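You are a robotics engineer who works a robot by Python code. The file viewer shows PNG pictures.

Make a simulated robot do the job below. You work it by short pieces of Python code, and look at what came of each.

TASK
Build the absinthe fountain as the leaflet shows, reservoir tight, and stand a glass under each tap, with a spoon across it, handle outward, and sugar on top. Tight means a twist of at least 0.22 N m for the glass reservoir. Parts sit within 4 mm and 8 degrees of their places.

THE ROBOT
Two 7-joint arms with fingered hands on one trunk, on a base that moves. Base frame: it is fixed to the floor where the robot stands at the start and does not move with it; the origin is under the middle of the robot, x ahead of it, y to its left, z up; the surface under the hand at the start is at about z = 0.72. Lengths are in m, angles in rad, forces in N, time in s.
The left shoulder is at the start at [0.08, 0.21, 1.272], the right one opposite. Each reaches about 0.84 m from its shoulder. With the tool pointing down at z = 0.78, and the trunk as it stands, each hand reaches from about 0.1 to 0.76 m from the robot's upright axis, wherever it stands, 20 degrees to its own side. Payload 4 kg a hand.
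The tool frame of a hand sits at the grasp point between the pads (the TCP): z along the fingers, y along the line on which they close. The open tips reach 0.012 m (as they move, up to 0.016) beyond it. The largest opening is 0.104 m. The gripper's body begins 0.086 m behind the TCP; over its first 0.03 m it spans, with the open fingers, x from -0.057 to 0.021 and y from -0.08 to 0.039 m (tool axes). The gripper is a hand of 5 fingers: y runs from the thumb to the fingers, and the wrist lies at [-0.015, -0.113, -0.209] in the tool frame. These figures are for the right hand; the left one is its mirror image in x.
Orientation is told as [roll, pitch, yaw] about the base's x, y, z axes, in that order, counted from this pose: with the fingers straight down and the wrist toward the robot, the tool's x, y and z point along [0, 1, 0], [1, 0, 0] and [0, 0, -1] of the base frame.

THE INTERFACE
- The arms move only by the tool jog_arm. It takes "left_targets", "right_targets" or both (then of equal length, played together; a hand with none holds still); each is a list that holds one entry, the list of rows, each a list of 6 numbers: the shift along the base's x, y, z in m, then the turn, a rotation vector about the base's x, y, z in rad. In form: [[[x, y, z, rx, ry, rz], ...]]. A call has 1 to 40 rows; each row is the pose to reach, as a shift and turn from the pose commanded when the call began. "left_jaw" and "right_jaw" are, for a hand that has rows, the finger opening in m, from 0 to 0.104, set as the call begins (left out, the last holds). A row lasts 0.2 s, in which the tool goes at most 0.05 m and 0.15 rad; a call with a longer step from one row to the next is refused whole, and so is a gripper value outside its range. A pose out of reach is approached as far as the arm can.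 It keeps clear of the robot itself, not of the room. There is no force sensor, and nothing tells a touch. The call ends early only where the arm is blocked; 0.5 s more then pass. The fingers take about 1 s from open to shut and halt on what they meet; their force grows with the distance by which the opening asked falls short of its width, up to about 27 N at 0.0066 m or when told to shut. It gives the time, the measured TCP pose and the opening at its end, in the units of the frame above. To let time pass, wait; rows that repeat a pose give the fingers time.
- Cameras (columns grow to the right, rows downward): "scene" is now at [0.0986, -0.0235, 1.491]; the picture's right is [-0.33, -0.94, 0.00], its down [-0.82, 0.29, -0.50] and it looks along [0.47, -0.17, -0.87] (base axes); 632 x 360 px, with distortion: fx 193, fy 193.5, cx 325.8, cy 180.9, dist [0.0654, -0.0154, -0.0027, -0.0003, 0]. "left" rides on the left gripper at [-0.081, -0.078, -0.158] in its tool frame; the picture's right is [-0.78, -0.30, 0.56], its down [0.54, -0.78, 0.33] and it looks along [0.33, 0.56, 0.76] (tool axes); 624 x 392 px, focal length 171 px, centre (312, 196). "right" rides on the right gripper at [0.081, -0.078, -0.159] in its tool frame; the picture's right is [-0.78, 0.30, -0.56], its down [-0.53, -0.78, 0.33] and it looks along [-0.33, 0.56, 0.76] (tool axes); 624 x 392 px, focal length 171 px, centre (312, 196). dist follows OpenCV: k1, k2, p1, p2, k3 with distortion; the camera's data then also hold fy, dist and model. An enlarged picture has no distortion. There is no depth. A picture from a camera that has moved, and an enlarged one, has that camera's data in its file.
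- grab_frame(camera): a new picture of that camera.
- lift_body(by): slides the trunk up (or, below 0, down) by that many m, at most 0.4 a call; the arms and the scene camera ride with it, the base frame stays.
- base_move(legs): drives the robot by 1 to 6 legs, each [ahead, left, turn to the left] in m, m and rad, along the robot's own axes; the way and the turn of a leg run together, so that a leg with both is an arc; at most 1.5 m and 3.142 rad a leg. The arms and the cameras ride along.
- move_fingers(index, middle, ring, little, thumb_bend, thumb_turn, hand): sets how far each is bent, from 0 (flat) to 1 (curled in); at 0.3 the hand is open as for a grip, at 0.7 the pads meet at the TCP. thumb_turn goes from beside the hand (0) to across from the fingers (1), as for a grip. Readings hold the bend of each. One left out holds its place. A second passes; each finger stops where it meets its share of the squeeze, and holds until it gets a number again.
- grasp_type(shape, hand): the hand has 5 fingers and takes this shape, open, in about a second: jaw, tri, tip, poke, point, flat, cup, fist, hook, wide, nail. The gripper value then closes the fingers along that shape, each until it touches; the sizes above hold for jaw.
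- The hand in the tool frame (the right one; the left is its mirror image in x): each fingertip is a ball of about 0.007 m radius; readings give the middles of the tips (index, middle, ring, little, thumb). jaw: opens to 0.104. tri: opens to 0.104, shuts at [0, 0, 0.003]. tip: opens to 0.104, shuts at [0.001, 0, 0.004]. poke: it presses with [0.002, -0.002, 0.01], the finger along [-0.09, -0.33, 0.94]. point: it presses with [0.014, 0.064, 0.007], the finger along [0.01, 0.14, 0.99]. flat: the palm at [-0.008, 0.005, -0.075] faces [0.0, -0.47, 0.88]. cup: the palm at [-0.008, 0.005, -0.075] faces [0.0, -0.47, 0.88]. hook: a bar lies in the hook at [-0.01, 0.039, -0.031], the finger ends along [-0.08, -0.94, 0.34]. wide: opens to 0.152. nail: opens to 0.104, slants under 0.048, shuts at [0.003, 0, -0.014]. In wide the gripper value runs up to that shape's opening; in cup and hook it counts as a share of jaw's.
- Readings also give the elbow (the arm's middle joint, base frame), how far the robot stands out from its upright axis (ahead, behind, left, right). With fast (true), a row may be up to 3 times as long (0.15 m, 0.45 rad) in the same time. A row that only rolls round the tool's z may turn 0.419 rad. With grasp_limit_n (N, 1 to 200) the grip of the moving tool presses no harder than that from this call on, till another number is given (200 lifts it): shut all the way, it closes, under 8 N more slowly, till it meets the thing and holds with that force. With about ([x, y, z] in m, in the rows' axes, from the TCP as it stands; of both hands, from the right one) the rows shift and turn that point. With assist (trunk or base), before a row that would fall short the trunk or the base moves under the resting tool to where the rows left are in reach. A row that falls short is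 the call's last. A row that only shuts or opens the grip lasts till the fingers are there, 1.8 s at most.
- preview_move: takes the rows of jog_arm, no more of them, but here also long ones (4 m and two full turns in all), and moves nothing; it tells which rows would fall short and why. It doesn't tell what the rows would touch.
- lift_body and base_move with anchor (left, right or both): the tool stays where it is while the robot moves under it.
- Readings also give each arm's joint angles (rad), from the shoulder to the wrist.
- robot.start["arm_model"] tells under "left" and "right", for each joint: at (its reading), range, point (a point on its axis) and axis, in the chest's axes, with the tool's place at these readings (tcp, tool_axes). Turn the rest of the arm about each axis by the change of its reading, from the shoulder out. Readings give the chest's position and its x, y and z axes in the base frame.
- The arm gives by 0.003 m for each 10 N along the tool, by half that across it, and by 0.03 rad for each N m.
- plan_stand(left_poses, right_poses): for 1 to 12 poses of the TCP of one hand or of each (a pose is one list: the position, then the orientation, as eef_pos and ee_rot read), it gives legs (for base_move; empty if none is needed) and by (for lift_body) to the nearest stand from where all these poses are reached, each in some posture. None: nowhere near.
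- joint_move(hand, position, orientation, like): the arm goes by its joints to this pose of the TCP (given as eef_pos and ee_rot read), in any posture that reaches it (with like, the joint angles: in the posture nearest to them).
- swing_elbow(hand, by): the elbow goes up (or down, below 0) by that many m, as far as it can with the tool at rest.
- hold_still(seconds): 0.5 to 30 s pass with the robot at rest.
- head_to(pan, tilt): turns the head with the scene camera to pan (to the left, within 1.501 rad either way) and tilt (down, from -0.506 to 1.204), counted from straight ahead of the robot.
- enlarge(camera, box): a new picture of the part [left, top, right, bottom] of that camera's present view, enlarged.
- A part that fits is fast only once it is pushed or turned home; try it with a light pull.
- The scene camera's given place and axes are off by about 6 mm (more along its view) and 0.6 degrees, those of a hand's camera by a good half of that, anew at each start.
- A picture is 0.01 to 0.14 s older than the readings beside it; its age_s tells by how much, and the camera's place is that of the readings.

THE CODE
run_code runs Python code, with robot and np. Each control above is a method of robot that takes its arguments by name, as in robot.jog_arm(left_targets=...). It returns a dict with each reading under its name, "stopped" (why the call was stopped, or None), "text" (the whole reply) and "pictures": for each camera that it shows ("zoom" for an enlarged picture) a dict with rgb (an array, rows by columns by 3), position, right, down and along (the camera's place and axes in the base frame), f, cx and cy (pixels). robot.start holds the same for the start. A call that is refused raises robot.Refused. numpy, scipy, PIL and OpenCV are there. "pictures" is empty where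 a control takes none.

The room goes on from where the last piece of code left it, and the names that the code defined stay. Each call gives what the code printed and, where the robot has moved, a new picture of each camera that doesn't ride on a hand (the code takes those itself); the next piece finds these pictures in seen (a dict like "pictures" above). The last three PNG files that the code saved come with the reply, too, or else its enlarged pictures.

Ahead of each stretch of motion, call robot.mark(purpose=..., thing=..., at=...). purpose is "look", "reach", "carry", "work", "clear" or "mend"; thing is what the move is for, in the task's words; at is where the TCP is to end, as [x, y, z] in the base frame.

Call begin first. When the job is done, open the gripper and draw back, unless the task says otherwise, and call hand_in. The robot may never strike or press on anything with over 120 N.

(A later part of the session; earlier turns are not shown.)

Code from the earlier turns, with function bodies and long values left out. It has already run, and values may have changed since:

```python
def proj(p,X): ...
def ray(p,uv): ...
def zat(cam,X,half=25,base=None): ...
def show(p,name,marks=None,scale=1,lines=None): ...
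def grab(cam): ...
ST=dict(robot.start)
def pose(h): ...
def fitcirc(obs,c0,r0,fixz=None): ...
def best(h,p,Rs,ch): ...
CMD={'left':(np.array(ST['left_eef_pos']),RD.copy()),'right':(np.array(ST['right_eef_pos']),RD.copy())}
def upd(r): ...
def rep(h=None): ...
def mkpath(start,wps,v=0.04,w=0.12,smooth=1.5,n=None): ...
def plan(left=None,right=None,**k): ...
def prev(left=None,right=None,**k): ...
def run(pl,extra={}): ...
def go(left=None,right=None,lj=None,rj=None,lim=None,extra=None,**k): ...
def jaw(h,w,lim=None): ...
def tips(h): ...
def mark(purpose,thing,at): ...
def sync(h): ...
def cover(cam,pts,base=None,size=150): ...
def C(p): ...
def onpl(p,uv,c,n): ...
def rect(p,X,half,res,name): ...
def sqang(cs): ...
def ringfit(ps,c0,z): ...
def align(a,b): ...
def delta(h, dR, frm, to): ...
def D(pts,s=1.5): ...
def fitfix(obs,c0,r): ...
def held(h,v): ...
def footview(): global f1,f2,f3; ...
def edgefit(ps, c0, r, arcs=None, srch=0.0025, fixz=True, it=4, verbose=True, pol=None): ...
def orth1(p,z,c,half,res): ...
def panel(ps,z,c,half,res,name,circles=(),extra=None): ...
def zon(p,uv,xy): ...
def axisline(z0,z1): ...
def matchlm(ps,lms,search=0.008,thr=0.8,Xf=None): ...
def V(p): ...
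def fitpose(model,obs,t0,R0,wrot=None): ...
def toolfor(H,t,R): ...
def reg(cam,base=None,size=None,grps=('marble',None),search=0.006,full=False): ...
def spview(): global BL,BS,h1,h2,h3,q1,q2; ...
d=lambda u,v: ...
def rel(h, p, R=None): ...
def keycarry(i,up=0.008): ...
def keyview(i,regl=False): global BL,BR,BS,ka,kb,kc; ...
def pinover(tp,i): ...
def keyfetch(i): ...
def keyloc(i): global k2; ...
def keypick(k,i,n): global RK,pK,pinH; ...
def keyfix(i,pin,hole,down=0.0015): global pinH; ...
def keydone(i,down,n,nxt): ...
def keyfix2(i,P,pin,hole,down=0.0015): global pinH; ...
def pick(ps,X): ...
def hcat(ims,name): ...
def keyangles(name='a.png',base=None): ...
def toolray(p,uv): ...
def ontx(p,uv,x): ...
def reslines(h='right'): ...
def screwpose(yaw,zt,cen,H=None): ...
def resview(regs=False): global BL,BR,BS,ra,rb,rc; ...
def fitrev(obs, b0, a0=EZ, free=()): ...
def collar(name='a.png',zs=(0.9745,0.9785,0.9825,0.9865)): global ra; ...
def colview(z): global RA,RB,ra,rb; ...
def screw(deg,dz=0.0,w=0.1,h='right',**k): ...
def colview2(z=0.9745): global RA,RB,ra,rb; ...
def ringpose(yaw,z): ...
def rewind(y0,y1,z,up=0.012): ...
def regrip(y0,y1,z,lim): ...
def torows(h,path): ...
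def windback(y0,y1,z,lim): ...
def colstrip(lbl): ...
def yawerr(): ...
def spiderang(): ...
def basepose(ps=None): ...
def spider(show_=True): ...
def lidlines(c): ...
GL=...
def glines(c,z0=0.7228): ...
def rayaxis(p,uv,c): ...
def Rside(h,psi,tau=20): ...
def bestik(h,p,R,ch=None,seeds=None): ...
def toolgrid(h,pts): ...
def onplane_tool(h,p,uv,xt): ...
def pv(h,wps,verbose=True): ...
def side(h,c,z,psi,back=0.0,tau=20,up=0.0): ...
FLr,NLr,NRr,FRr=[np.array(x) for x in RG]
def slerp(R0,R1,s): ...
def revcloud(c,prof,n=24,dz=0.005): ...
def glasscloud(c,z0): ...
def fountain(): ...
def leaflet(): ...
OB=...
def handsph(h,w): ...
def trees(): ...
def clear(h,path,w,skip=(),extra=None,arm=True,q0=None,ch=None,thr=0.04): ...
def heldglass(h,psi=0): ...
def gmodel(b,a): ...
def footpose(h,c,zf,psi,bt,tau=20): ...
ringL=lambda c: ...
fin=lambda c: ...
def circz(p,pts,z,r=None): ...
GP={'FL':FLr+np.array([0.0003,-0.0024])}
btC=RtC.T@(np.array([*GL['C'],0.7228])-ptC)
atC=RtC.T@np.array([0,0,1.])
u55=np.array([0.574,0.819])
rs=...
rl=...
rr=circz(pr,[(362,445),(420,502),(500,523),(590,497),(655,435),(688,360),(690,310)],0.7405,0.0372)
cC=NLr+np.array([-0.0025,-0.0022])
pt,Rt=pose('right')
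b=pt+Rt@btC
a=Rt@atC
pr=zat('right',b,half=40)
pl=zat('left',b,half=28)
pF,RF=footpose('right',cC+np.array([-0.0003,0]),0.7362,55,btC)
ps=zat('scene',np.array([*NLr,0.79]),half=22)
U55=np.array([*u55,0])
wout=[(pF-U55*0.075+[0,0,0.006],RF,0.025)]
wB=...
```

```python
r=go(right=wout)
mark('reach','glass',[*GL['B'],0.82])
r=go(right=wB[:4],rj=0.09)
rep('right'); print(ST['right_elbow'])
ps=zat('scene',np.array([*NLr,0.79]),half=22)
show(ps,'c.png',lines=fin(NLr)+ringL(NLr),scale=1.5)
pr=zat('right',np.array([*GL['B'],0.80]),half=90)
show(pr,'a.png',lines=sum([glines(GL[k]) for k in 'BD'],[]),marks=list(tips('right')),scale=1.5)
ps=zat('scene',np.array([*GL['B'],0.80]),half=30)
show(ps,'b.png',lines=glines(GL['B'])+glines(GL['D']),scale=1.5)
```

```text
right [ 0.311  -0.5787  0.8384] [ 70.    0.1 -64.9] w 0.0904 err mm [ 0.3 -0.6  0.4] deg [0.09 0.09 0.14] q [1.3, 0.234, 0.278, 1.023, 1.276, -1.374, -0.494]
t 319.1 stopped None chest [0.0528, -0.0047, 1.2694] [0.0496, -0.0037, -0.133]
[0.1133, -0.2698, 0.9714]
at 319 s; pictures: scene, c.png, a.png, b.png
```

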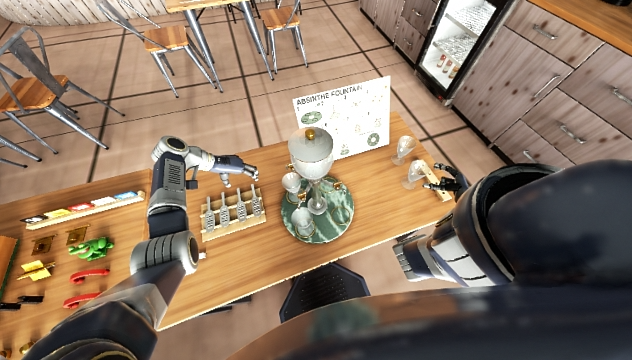

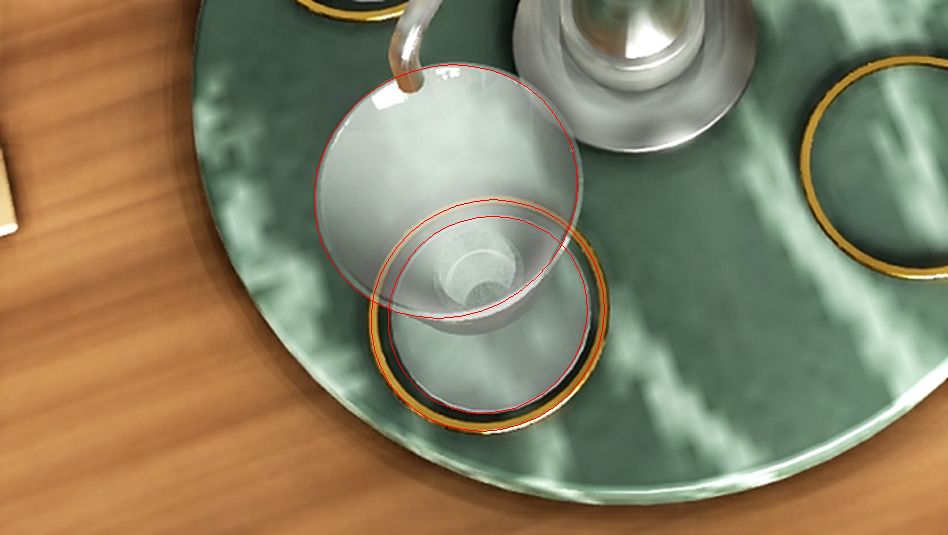

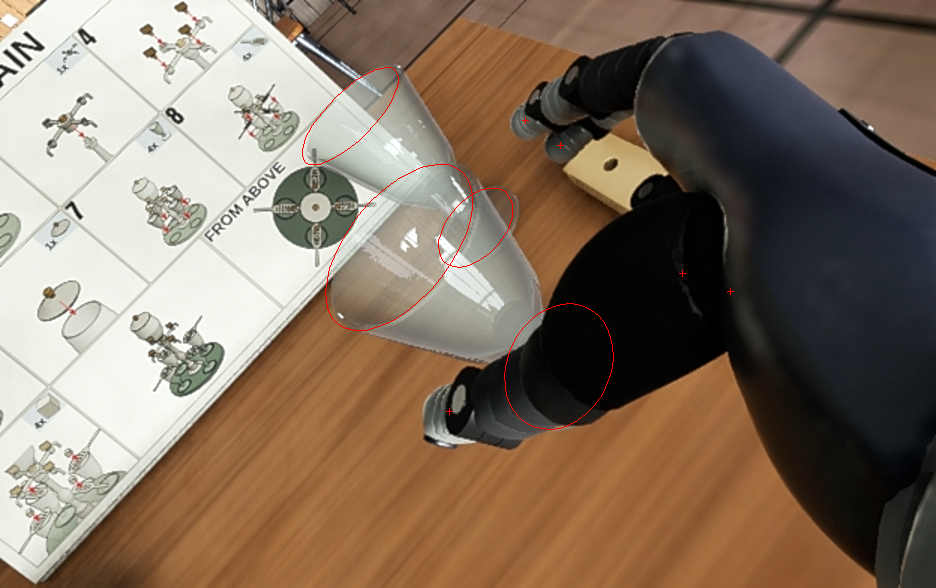

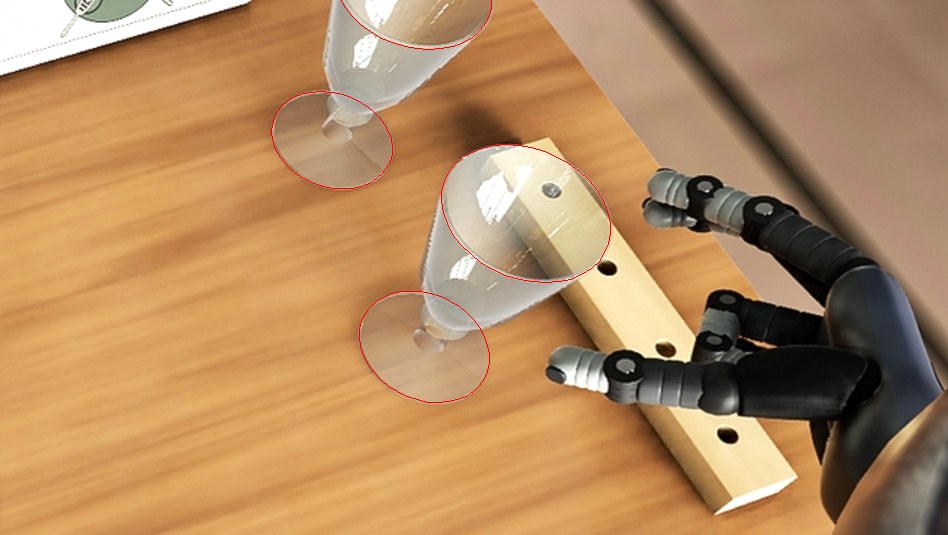

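```python
GP['NL']=NLr+np.array([-0.0003,-0.0007])
r=go(right=[side('right',GL['B'],0.82,25,0.0018)+(0.015,)])
r=jaw('right',0.0,lim=10)
rep('right'); print(ST['right_fingertips']); print(ST['right_elbow'])
ptB,RtB=pose('right')
btB=RtB.T@(np.array([*GL['B'],0.7228])-ptB); atB=RtB.T@np.array([0,0,1.]); print(btB,btC)
ps=zat('scene',np.array([*GL['B'],0.80]),half=24)
show(ps,'b.png',lines=glines(GL['B']),scale=1.5)
for psi in (70,80,90):
    uf=np.array([np.cos(np.radians(psi)),np.sin(np.radians(psi))])
    wN=[side('right',GL['B'],0.85,25,0.0018)+(0.02,),footpose('right',(0.42,-0.44),0.765,50,btB),footpose('right',FRr-0.07*uf,0.762,psi,btB),footpose('right',FRr,0.757,psi,btB)+(0.02,),footpose('right',FRr,0.747,psi,btB)+(0.012,)]
    q=clear('right',mkpath(CMD['right'],wN),0.058,skip=('gB',),extra=heldglass('right'),thr=0.07)
    q=clear('right',mkpath(footpose('right',FRr,0.738,psi,btB),[footpose('right',FRr-0.08*uf,0.745,psi,btB)]),0.088,skip=('gB',),thr=0.07,q0=q)
    _=prev(right=wN)
```

```text
right [ 0.3558 -0.5573  0.8209] [ 70.1   0.2 -64.8] w 0.0572 err mm [1.4 0.5 0.9] deg [0.24 0.03 0.2 ] q [1.175, 0.18, 0.243, 1.019, 1.356, -1.223, -0.522]
t 322.7 stopped None chest [0.053, -0.0048, 1.2694] [0.0496, -0.0037, -0.133]
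[[0.0077, 0.0389, 0.004], [-0.0074, 0.0349, 0.0047], [-0.0241, -0.007, -0.06], [-0.0352, -0.0073, -0.0662], [0.0, -0.0351, 0.0038]]
[0.1127, -0.2544, 0.9697]
[-0.0921  0.0002  0.0337] [-0.091   0.0005  0.0336]
right 15 rows: {'fountain': (37, 'held', 14), 'marble': (10, 'held', 14), 'gD': (50, 'dip', 3), 'table': (7, 'held', 0)}
right 4 rows: {'fountain': (49, 'thumb', 0), 'marble': (68, 'litP', 0)}
15 rows: every row is in reach
right fingertips at the last pose, as now bent (base frame): [[0.543, -0.237, 0.852], [0.538, -0.241, 0.837], [0.477, -0.288, 0.843], [0.473, -0.297, 0.835], [0.473, -0.215, 0.845]]
right 16 rows: {'fountain': (39, 'held', 15), 'marble': (10, 'held', 15), 'gD': (50, 'dip', 3), 'table': (7, 'held', 0)}
right 4 rows: {'fountain': (58, 'thumb', 0), 'marble': (69, 'litP', 0)}
16 rows: every row is in reach
right fingertips at the last pose, as now bent (base frame): [[0.544, -0.23, 0.852], [0.54, -0.235, 0.837], [0.487, -0.293, 0.843], [0.486, -0.302, 0.835], [0.471, -0.221, 0.845]]
right 17 rows: {'fountain': (41, 'held', 16), 'marble': (10, 'held', 16), 'gD': (50, 'dip', 3), 'table': (7, 'held', 0)}
right 4 rows: {'fountain': (67, 'thumb', 0), 'marble': (70, 'litP', 0), 'gD': (42, 'wrist', 3)}
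17 rows: every row is in reach
right fingertips at the last pose, as now bent (base frame): [[0.543, -0.223, 0.852], [0.54, -0.229, 0.837], [0.498, -0.295, 0.843], [0.498, -0.304, 0.835], [0.47, -0.227, 0.845]]
at 323 s; pictures: scene, b.png
```

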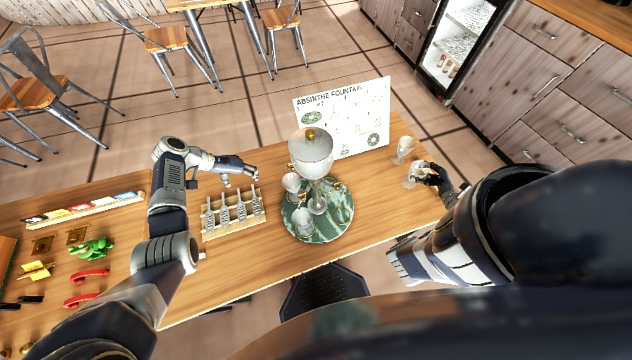

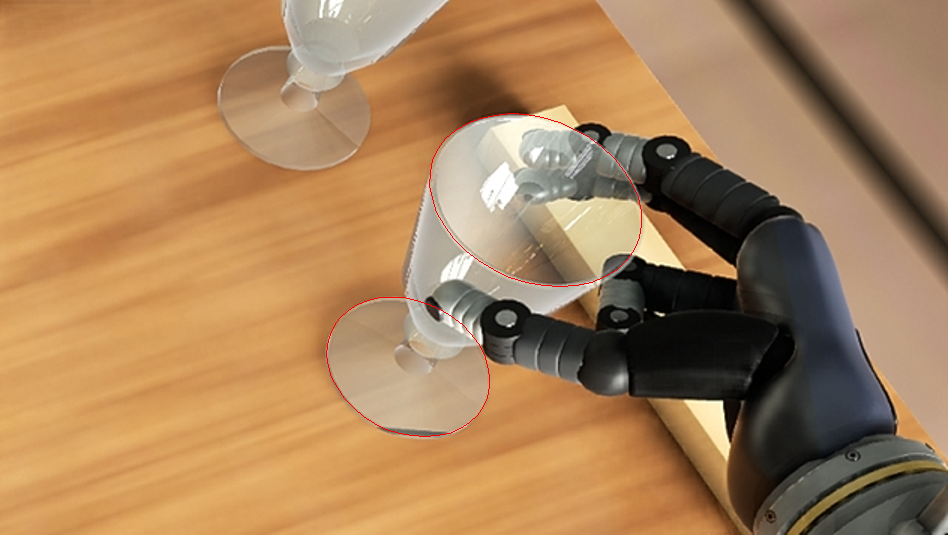

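```python
mark('carry','glass',[*FRr,0.835])
psi=75; uf=np.array([np.cos(np.radians(psi)),np.sin(np.radians(psi))])
wN=[side('right',GL['B'],0.85,25,0.0018)+(0.02,),footpose('right',(0.415,-0.44),0.765,50,btB),footpose('right',FRr-0.07*uf,0.762,psi,btB),footpose('right',FRr,0.757,psi,btB)+(0.02,),footpose('right',FRr,0.747,psi,btB)+(0.012,)]
r=go(right=wN)
rep('right'); print(ST['right_elbow'])
pt,Rt=pose('right'); b=pt+Rt@btB; a=Rt@atB; print(b,a)
ps=zat('scene',b+[0,0,0.03],half=19)
show(ps,'b.png',scale=1.5,lines=gmodel(b,a)[:1])
pr=zat('right',b,half=40); show(pr,'a.png',scale=1.5)
pl=zat('left',b,half=22); show(pl,'c.png',scale=1.5)
```

```text
right [ 0.5054 -0.2288  0.8478] [ 70.   -0.1 -14.9] w 0.0564 err mm [1.4 1.4 2.7] deg [-0.07 -0.1   0.1 ] q [0.609, 0.077, -0.14, 1.213, 1.395, -1.19, -0.419]
t 326.2 stopped None chest [0.0546, -0.0027, 1.2691] [0.0496, -0.0037, -0.133]
[0.1016, -0.2271, 0.9693]
[ 0.5058 -0.2288  0.7497] [-0.0053  0.0035  1.    ]
at 326 s; pictures: scene, b.png, a.png, c.png
```

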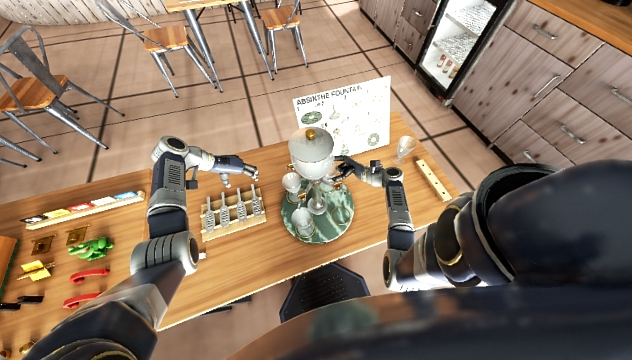

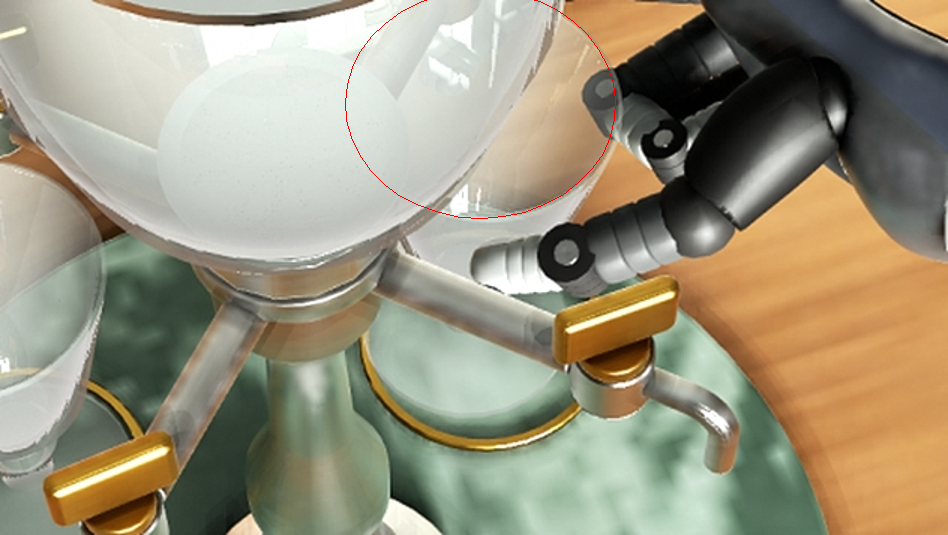

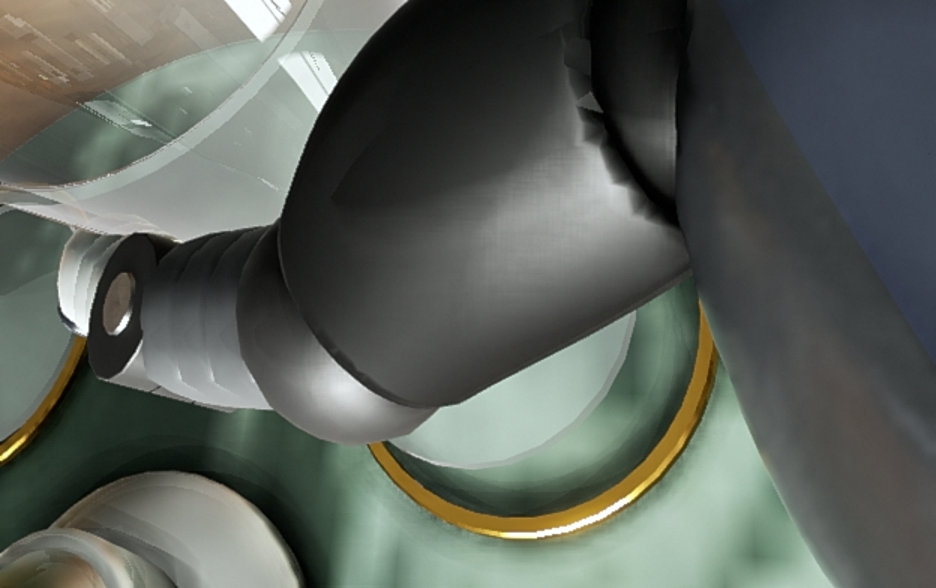

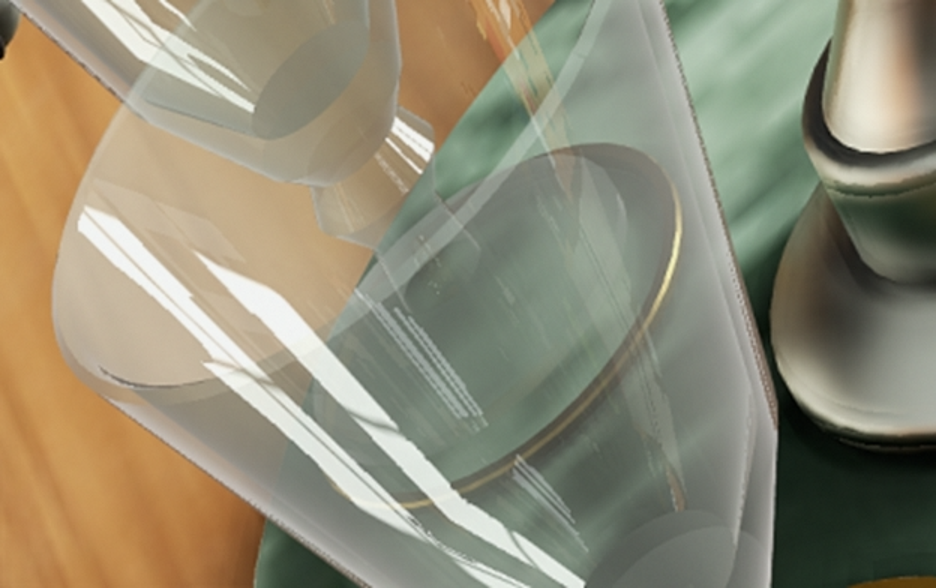

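```python
rs=circz(ps,[(363,340),(378,390),(420,428),(490,445),(545,432),(578,408)],0.7405,0.0372)
rr=circz(pr,[(377,445),(430,503),(520,528),(610,505),(675,440),(706,360),(704,310)],0.7405,0.0372)
print(rs,rr)
for zf in (0.748,0.750,0.752):
    fs=circz(ps,[(368,335),(380,370),(415,405),(475,418),(530,400),(555,375)],zf+0.0,0.032)
    fr=circz(pr,[(385,441),(430,464),(480,469),(545,448),(602,395),(630,340),(636,312)],zf,0.032)
    print(zf,[np.round((a_[0]-b_[0])*1000,1) for a_,b_ in ((fs,rs),(fr,rr))],[round(x[2]*1000,1) for x in (fs,fr)])
```

```text
(array([ 0.5037, -0.23  ]), 0.0372, np.float64(0.0004186549951282689)) (array([ 0.5041, -0.234 ]), 0.0372, np.float64(0.000851598677773617))
0.748 [array([2.7, 3.7]), array([2.6, 4.9])] [np.float64(0.6), np.float64(0.2)]
0.75 [array([1.9, 4.1]), array([2. , 4.1])] [np.float64(0.6), np.float64(0.1)]
0.752 [array([1. , 4.5]), array([1.4, 3.4])] [np.float64(0.7), np.float64(0.1)]
at 326 s; pictures: none, as the robot has not moved
```

```python
cB=FRr+np.array([-0.0020,-0.0041])
r=go(right=[footpose('right',cB,0.7445,psi,btB)+(0.004,),footpose('right',cB,0.7370,psi,btB)+(0.004,)])
rep('right')
pt,Rt=pose('right'); b=pt+Rt@btB; a=Rt@atB; print(b,a)
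ps=zat('scene',b+[0,0,0.0],half=12)
show(ps,'b.png',scale=1.5)
pr=zat('right',b,half=40); show(pr,'a.png',scale=1.5)
```

```text
right [ 0.5042 -0.2324  0.8367] [ 70.   -0.2 -14.8] w 0.0564 err mm [2.2 1.9 1.6] deg [-0.1  -0.21  0.22] q [0.614, 0.089, -0.133, 1.169, 1.405, -1.197, -0.456]
t 327.4 stopped None chest [0.0544, -0.0024, 1.2691] [0.0496, -0.0037, -0.133]
[ 0.5048 -0.2324  0.7386] [-0.0072  0.004   1.    ]
at 327 s; pictures: scene, b.png, a.png
```

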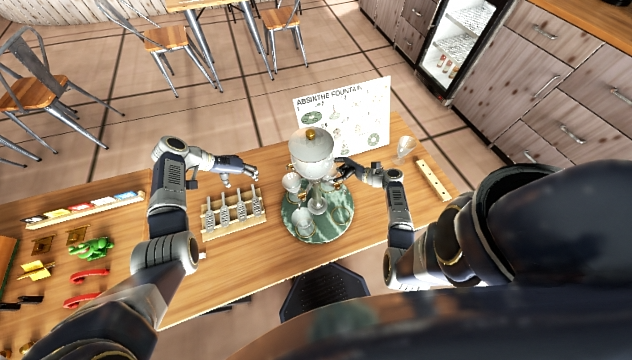

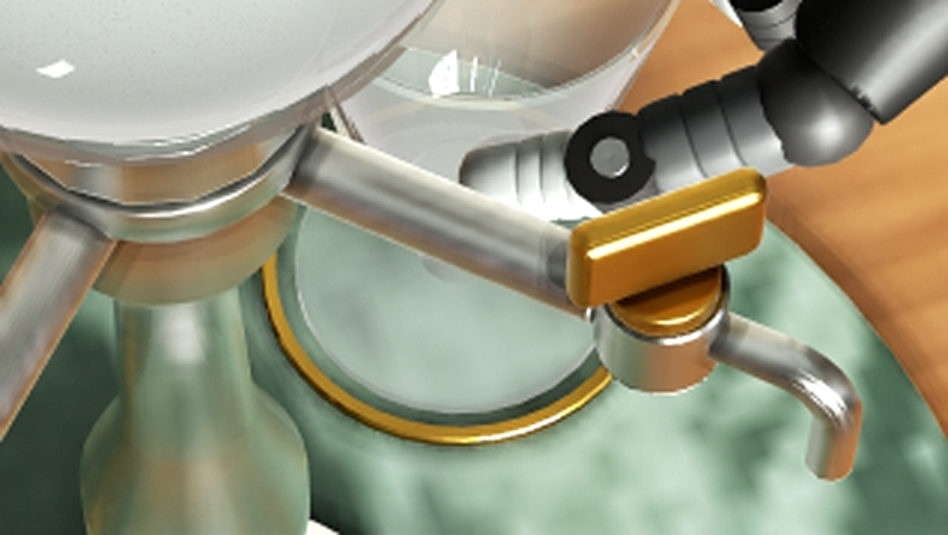

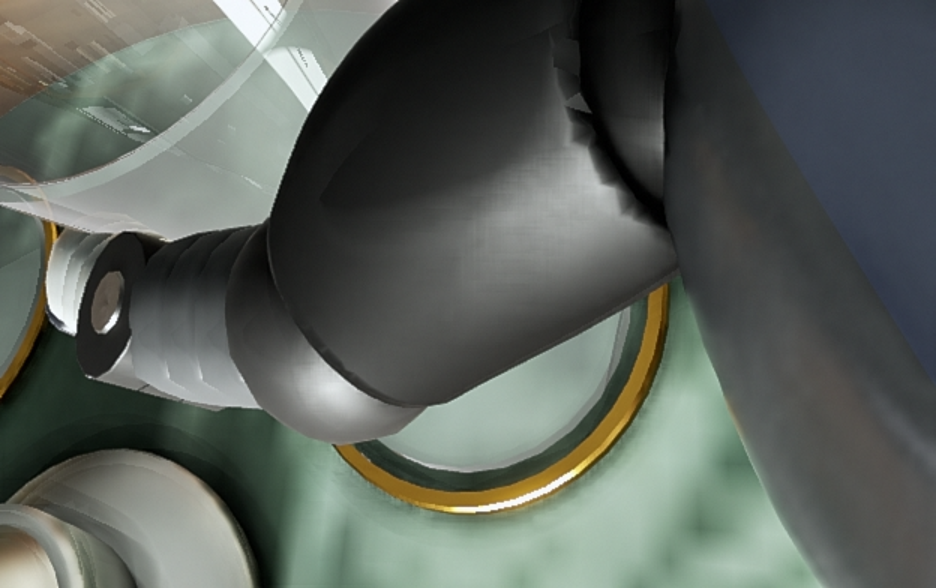

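```python
rs=circz(ps,[(270,258),(282,330),(330,393),(400,426),(480,436),(560,412),(606,378)],0.7405,0.0372)
rr=circz(pr,[(342,447),(400,489),(480,503),(560,478),(625,410),(655,335),(658,290)],0.7405,0.0372)
for zf in (0.7384,0.740):
    fs=circz(ps,[(300,215),(298,290),(325,350),(385,397),(460,413),(540,393),(590,350)],zf+0.0,0.032)
    fr=circz(pr,[(378,440),(420,464),(480,472),(545,450),(600,395),(625,340),(630,310)],zf,0.032)
    print(zf,[np.round((a_[0]-b_[0])*1000,1) for a_,b_ in ((fs,rs),(fr,rr))],[round(x[2]*1000,1) for x in (fs,fr)])
OB['gB']=glasscloud(FRr,0.7384)
pF,RF=footpose('right',cB,0.7360,psi,btB)
UF=np.array([*uf,0])
wout=[(pF-UF*0.075+[0,0,0.006],RF,0.025)]
wD=[side('right',(0.43,-0.40),0.85,62),side('right',(0.385,-0.52),0.86,35),side('right',GL['D'],0.82,15,0.08,up=0.04),side('right',GL['D'],0.82,15,0.05,up=0.018)+(0.02,),side('right',GL['D'],0.82,15,0.0018)+(0.015,)]
_=clear('right',mkpath((pF,RF),wout+wD),0.088,thr=0.06)
_=prev(right=wout+wD)
```

```text
0.7384 [array([ 1.4, -0.1]), array([0.6, 0.5])] [np.float64(1.0), np.float64(0.1)]
0.74 [array([0.7, 0.3]), array([ 0.1, -0.1])] [np.float64(0.9), np.float64(0.2)]
right 20 rows: {'fountain': (54, 'thumb', 0), 'gB': (11, 'tip', 0), 'gD': (10, 'ring', 19)}
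20 rows: every row is in reach
right fingertips at the last pose, as now bent (base frame): [[0.495, -0.629, 0.827], [0.489, -0.628, 0.812], [0.411, -0.608, 0.819], [0.402, -0.609, 0.81], [0.473, -0.56, 0.82]]
at 327 s; pictures: scene
```

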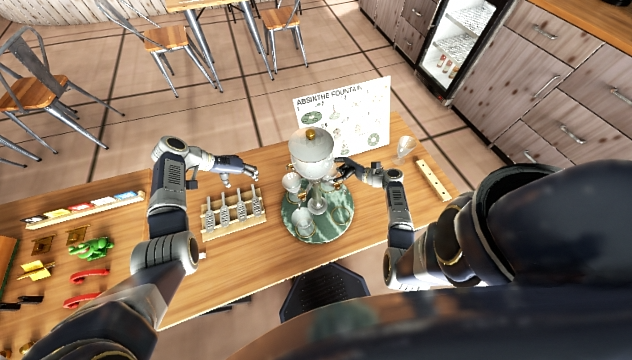

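```python
r=go(right=[(pF,RF,0.002)])
mark('clear','glass',list(wout[0][0]))
r=jaw('right',0.088)
rep('right')
assert ST['right_width']>0.08
r=go(right=wout)
mark('reach','glass',[*GL['D'],0.82])
r=go(right=wD[:4])
rep('right'); print(ST['right_elbow'])
ps=zat('scene',np.array([*FRr,0.78]),half=17)
show(ps,'c.png',lines=fin(FRr)+ringL(FRr),scale=1.5)
pr=zat('right',np.array([*GL['D'],0.80]),half=90)
show(pr,'a.png',lines=glines(GL['D']),marks=list(tips('right')),scale=1.5)
ps=zat('scene',np.array([*GL['D'],0.80]),half=26)
show(ps,'b.png',lines=glines(GL['D']),scale=1.5)
```

```text
right [ 0.5024 -0.2337  0.8346] [ 70.1   0.  -14.9] w 0.088 err mm [0.4 0.6 0.5] deg [ 0.07 -0.02  0.1 ] q [0.614, 0.089, -0.131, 1.162, 1.405, -1.199, -0.461]
t 329.6 stopped None chest [0.0544, -0.0037, 1.2692] [0.0496, -0.0037, -0.133]
right [ 0.4317 -0.6067  0.8395] [ 69.9   0.1 -75.1] w 0.088 err mm [0.5 0.7 1.5] deg [ 0.03  0.11 -0.11] q [0.991, 0.243, 0.182, 1.011, 1.438, -0.836, -0.401]
t 334.0 stopped None chest [0.0533, -0.0041, 1.2695] [0.0496, -0.0037, -0.133]
[0.1251, -0.2678, 0.9729]
at 334 s; pictures: scene, c.png, a.png, b.png
```

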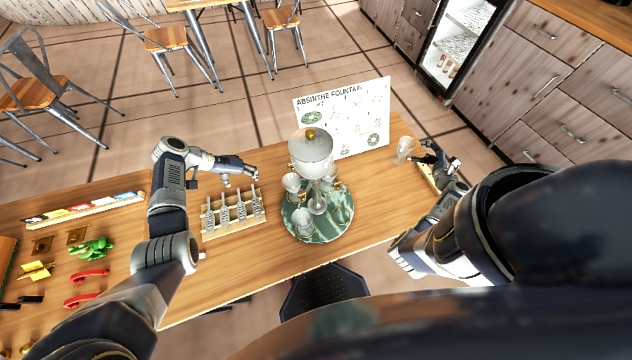

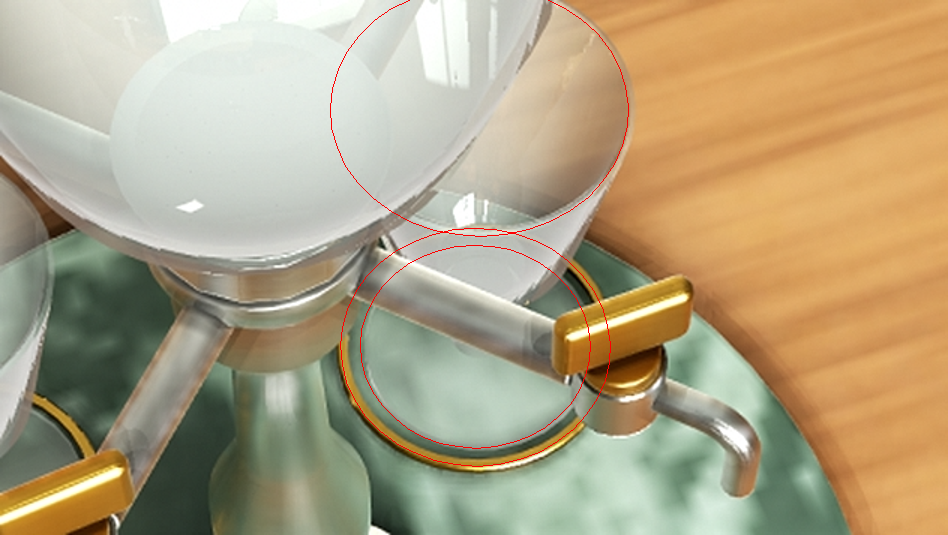

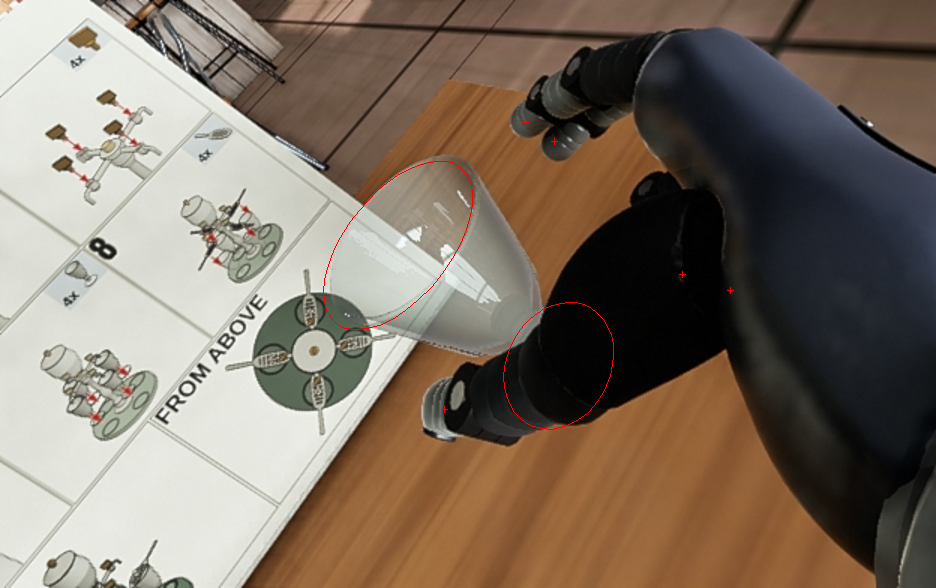

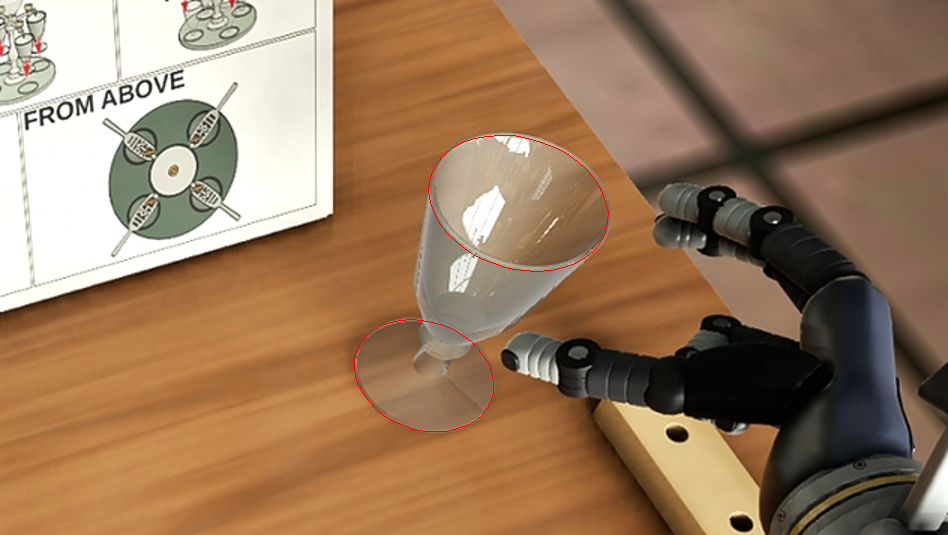

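```python
GP['FR']=FRr+np.array([0.0003,-0.0005])
pr=grab('right'); show(pr,'a.png',scale=2)
```

```text
at 334 s; pictures: a.png
```

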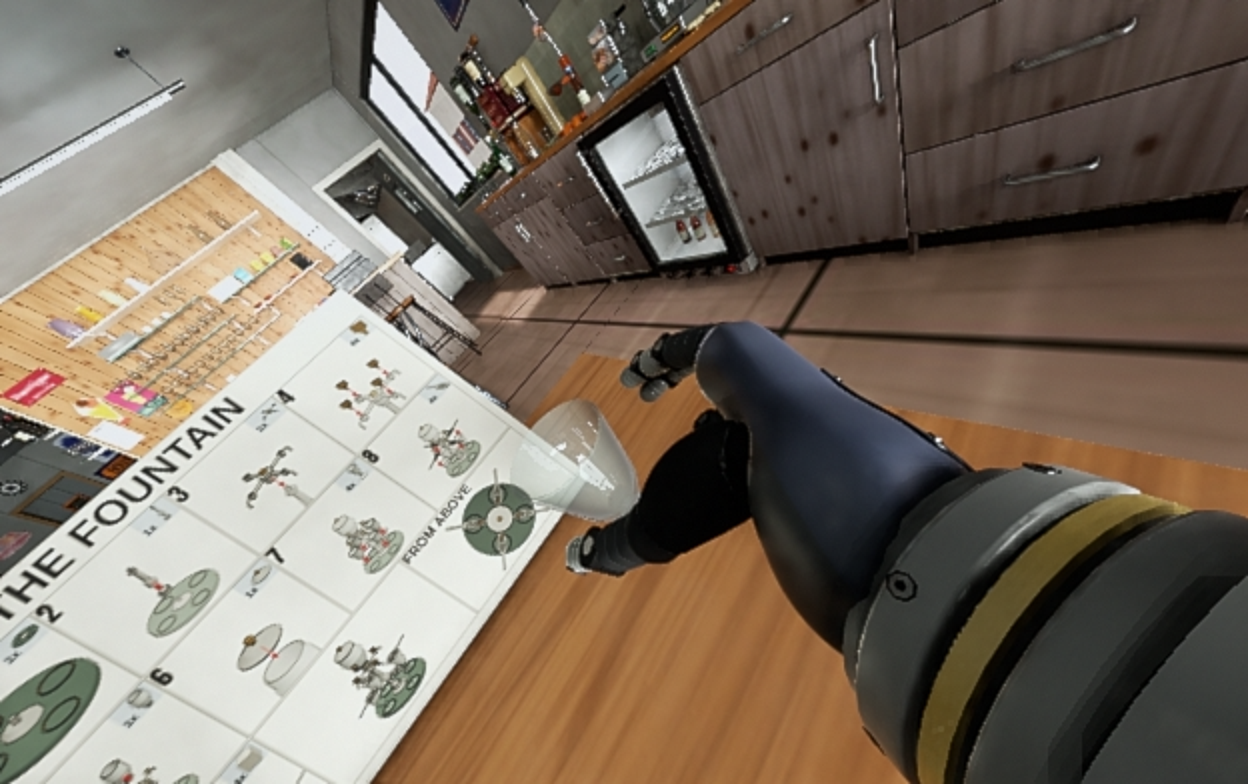

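```python
import cv2
from PIL import Image
la=np.array([0.633,-0.193,0.7228]); lb=np.array([0.58,-0.61,0.7228]); lup=np.array([0.147,-0.02,0.262])
eu=(lb-la)/np.linalg.norm(lb-la); ev=lup-eu*np.dot(lup,eu); ev/=np.linalg.norm(ev); en=np.cross(eu,ev)
def onleaf(p,uv):
    o=np.array(p['position']); dv=ray(p,uv)
    if isinstance(dv,tuple): o,dv=dv
    dv=np.array(dv).ravel()
    return o+dv*np.dot(la-o,en)/np.dot(dv,en)
def leafrect(cam,uv,half_px,half_m,name,N=900):
    p=grab(cam); X=onleaf(p,uv)
    z=zat(cam,X,half=half_px)
    s=np.linspace(-half_m,half_m,N); U,Vv=np.meshgrid(s,-s)
    P=X+U.reshape(-1,1)*eu+Vv.reshape(-1,1)*ev
    q=np.array(proj(z,P)).reshape(N,N,2).astype(np.float32)
    im=cv2.remap(np.array(z['rgb']).astype(np.uint8),q[...,0],q[...,1],cv2.INTER_CUBIC)
    Image.fromarray(im).save(name); return im
_=leafrect('right',(499/2,519/2),45,0.05,'a.png')
_=leafrect('right',(380/2,675/2),45,0.04,'b.png')
_=leafrect('right',(450/2,447/2),35,0.04,'c.png')
```

```text
at 334 s; pictures: a.png, b.png, c.png
```

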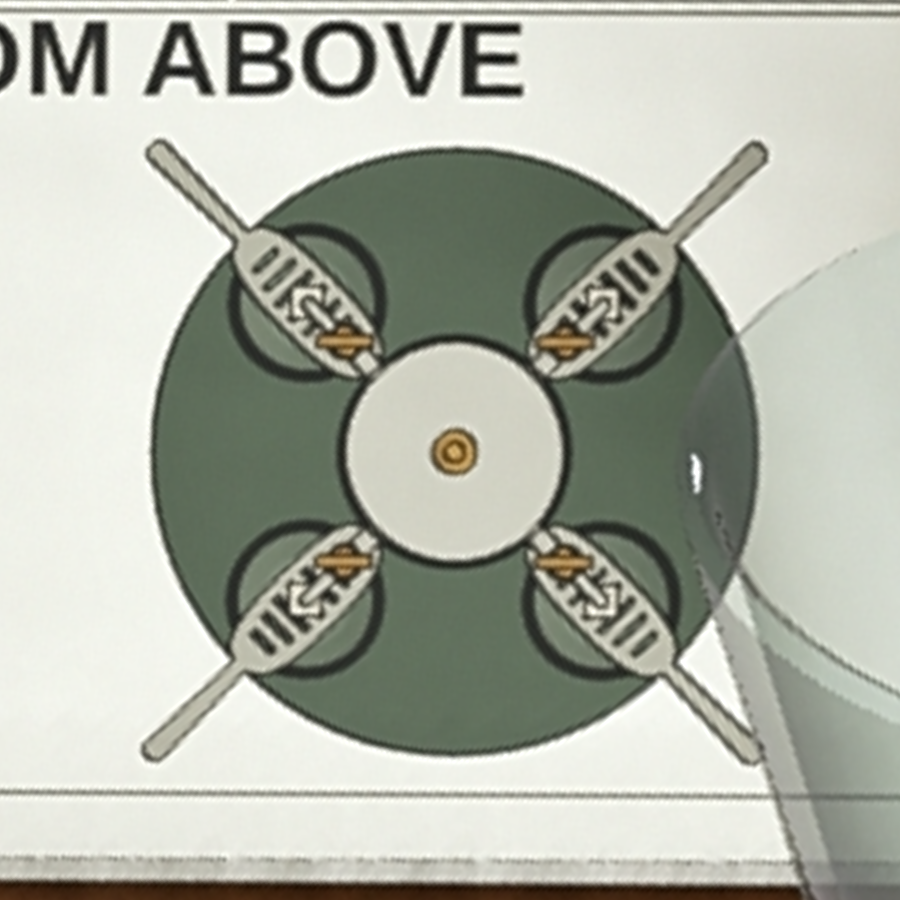

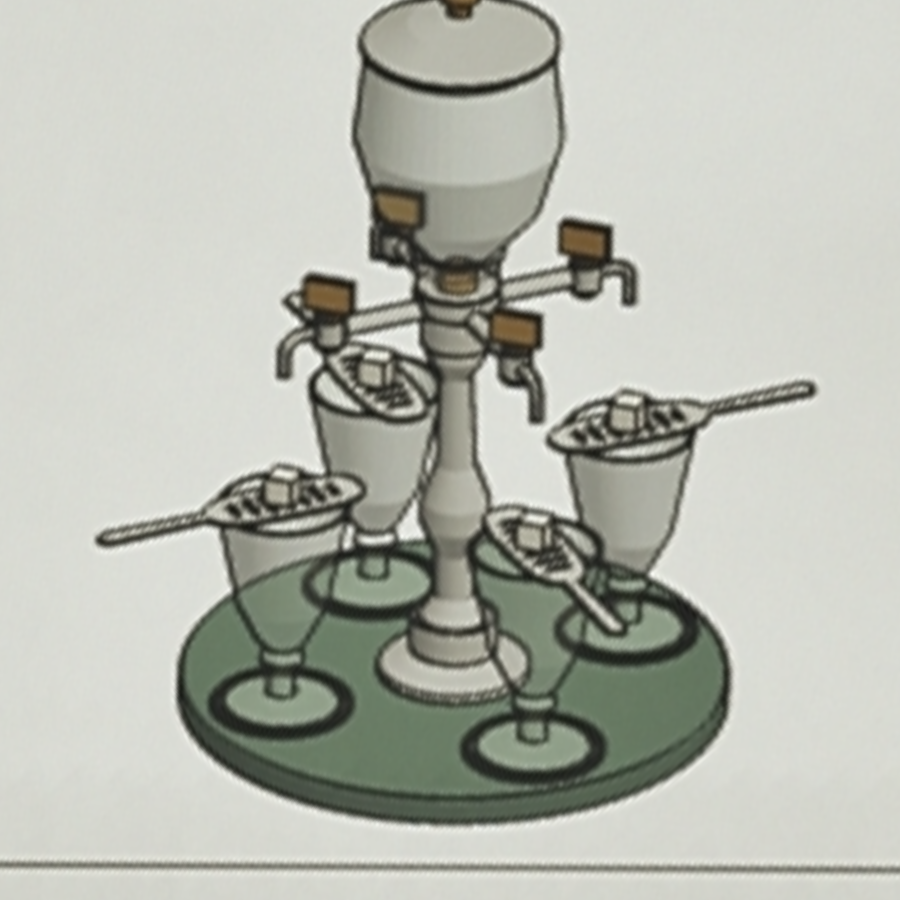

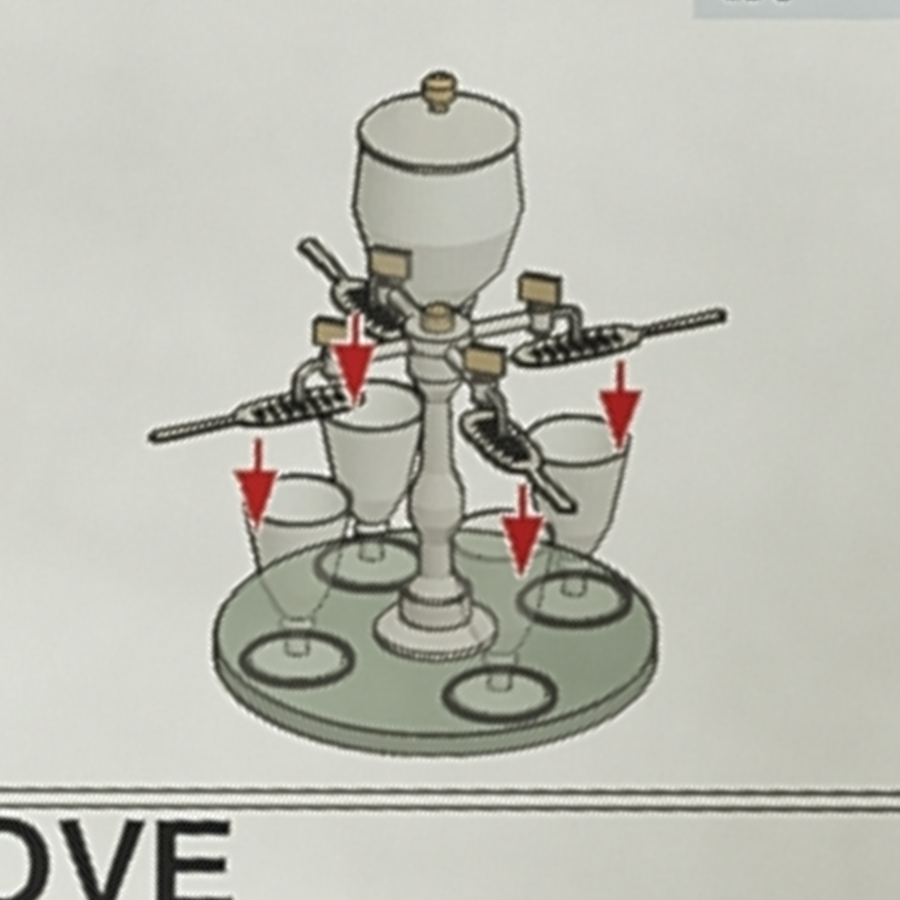

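```python
r=go(right=[side('right',GL['D'],0.82,15,0.0015)+(0.015,)])
r=jaw('right',0.0,lim=10)
rep('right'); print(ST['right_fingertips']); print(ST['right_elbow'])
ptD,RtD=pose('right')
btD=RtD.T@(np.array([*GL['D'],0.7228])-ptD); atD=RtD.T@np.array([0,0,1.]); print(btD)
ps=zat('scene',np.array([*GL['D'],0.80]),half=24)
show(ps,'b.png',lines=glines(GL['D']),scale=1.5)
for psi in (50,60,70):
    uf=np.array([np.cos(np.radians(psi)),np.sin(np.radians(psi))])
    wN=[side('right',GL['D'],0.85,15,0.0015)+(0.02,),footpose('right',(0.39,-0.44),0.765,40,btD),footpose('right',NRr-0.07*uf,0.762,psi,btD),footpose('right',NRr,0.757,psi,btD)+(0.02,),footpose('right',NRr,0.747,psi,btD)+(0.012,)]
    q=clear('right',mkpath(CMD['right'],wN),0.058,skip=('gD',),extra=heldglass('right'),thr=0.07)
    q=clear('right',mkpath(footpose('right',NRr,0.738,psi,btD),[footpose('right',NRr-0.08*uf,0.745,psi,btD)]),0.088,skip=('gD',),thr=0.07,q0=q)
    _=prev(right=wN+[footpose('right',NRr-0.08*uf,0.745,psi,btD)])
```

```text
right [ 0.4788 -0.5941  0.8195] [ 69.9   0.1 -75.1] w 0.0607 err mm [ 0.7  0.8 -0.5] deg [ 0.03  0.11 -0.11] q [0.869, 0.281, 0.169, 0.901, 1.553, -0.7, -0.501]
t 337.3 stopped None chest [0.0534, -0.0041, 1.2695] [0.0496, -0.0037, -0.133]
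[[0.0098, 0.0388, 0.0035], [-0.0095, 0.0379, 0.0042], [-0.0251, -0.0068, -0.0567], [-0.0366, -0.0081, -0.0627], [0.0, -0.0346, 0.0024]]
[0.1381, -0.2735, 0.9754]
[-0.0906  0.0007  0.0338]
right 17 rows: {'fountain': (38, 'held', 16), 'marble': (8, 'held', 16), 'table': (7, 'held', 0)}
right 4 rows: {'marble': (68, 'litP', 0)}
19 rows: every row is in reach
right fingertips at the last pose, as now bent (base frame): [[0.341, -0.291, 0.849], [0.336, -0.295, 0.833], [0.261, -0.314, 0.838], [0.254, -0.321, 0.829], [0.281, -0.246, 0.841]]
right 17 rows: {'fountain': (40, 'held', 16), 'marble': (8, 'held', 16), 'gB': (70, 'tip', 15), 'table': (7, 'held', 0)}
right 4 rows: {'marble': (67, 'litP', 0), 'gB': (64, 'tip', 0)}
19 rows: every row is in reach
right fingertips at the last pose, as now bent (base frame): [[0.355, -0.292, 0.849], [0.351, -0.297, 0.833], [0.281, -0.329, 0.838], [0.275, -0.337, 0.829], [0.289, -0.259, 0.841]]
right 17 rows: {'fountain': (38, 'held', 16), 'marble': (8, 'held', 16), 'gB': (66, 'dip', 15), 'table': (6, 'held', 0)}
right 4 rows: {'fountain': (68, 'tip', 0), 'marble': (66, 'litP', 0), 'gB': (58, 'dip', 0)}
19 rows: every row is in reach
right fingertips at the last pose, as now bent (base frame): [[0.37, -0.292, 0.849], [0.367, -0.297, 0.833], [0.303, -0.341, 0.838], [0.299, -0.35, 0.829], [0.299, -0.27, 0.841]]
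at 337 s; pictures: scene, b.png
```

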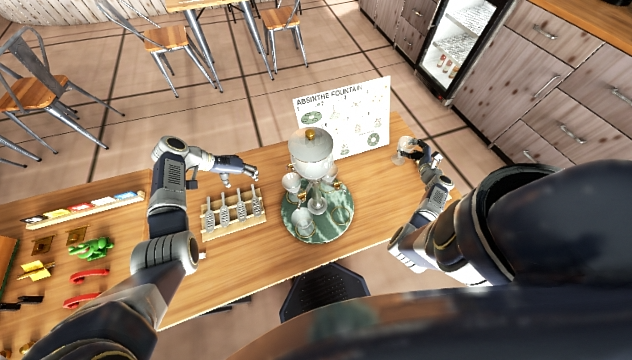

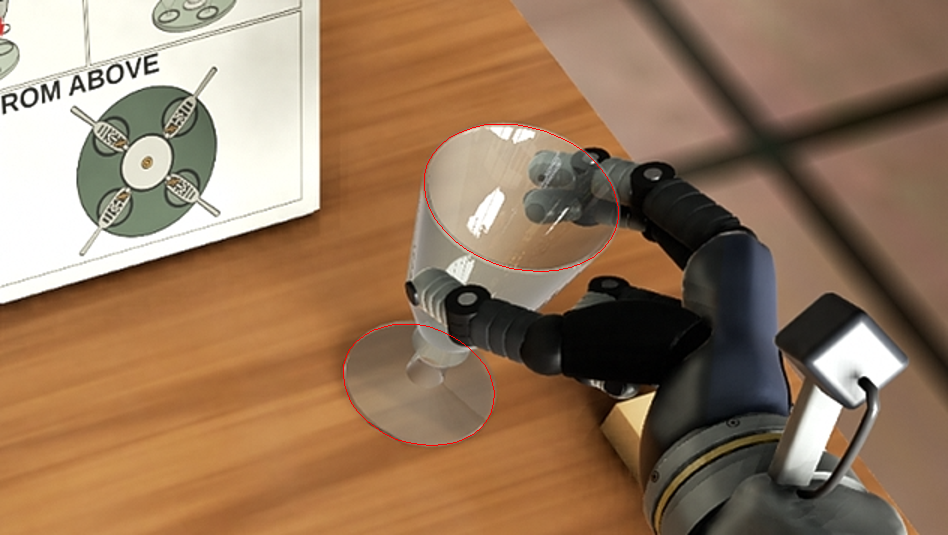

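```python
mark('carry','glass',[*NRr,0.835])
psi=65; uf=np.array([np.cos(np.radians(psi)),np.sin(np.radians(psi))])
c0=NRr+np.array([-0.0015,-0.002])
wN=[side('right',GL['D'],0.85,15,0.0015)+(0.02,),footpose('right',(0.39,-0.44),0.765,42,btD),footpose('right',c0-0.07*uf,0.762,psi,btD),footpose('right',c0,0.757,psi,btD)+(0.02,),footpose('right',c0,0.747,psi,btD)+(0.012,)]
r=go(right=wN)
rep('right'); print(ST['right_elbow'])
pt,Rt=pose('right'); b=pt+Rt@btD; a=Rt@atD; print(b,a)
ps=zat('scene',b+[0,0,0.03],half=19)
show(ps,'b.png',scale=1.5,lines=gmodel(b,a)[:1])
pr=zat('right',b,half=40); show(pr,'a.png',scale=1.5)
pl=zat('left',b,half=22); show(pl,'c.png',scale=1.5)
```

```text
right [ 0.3576 -0.2115  0.8457] [ 69.8  -0.2 -24.8] w 0.0573 err mm [2.5 0.7 2. ] deg [-0.27 -0.07  0.19] q [1.005, -0.426, -0.033, 1.588, 1.302, -1.459, -0.616]
t 341.1 stopped None chest [0.0531, -0.0032, 1.2696] [0.0496, -0.0037, -0.133]
[0.0406, -0.0926, 1.0043]
[ 0.3586 -0.2116  0.749 ] [-0.0028  0.0035  1.    ]
at 341 s; pictures: scene, b.png, a.png, c.png
```

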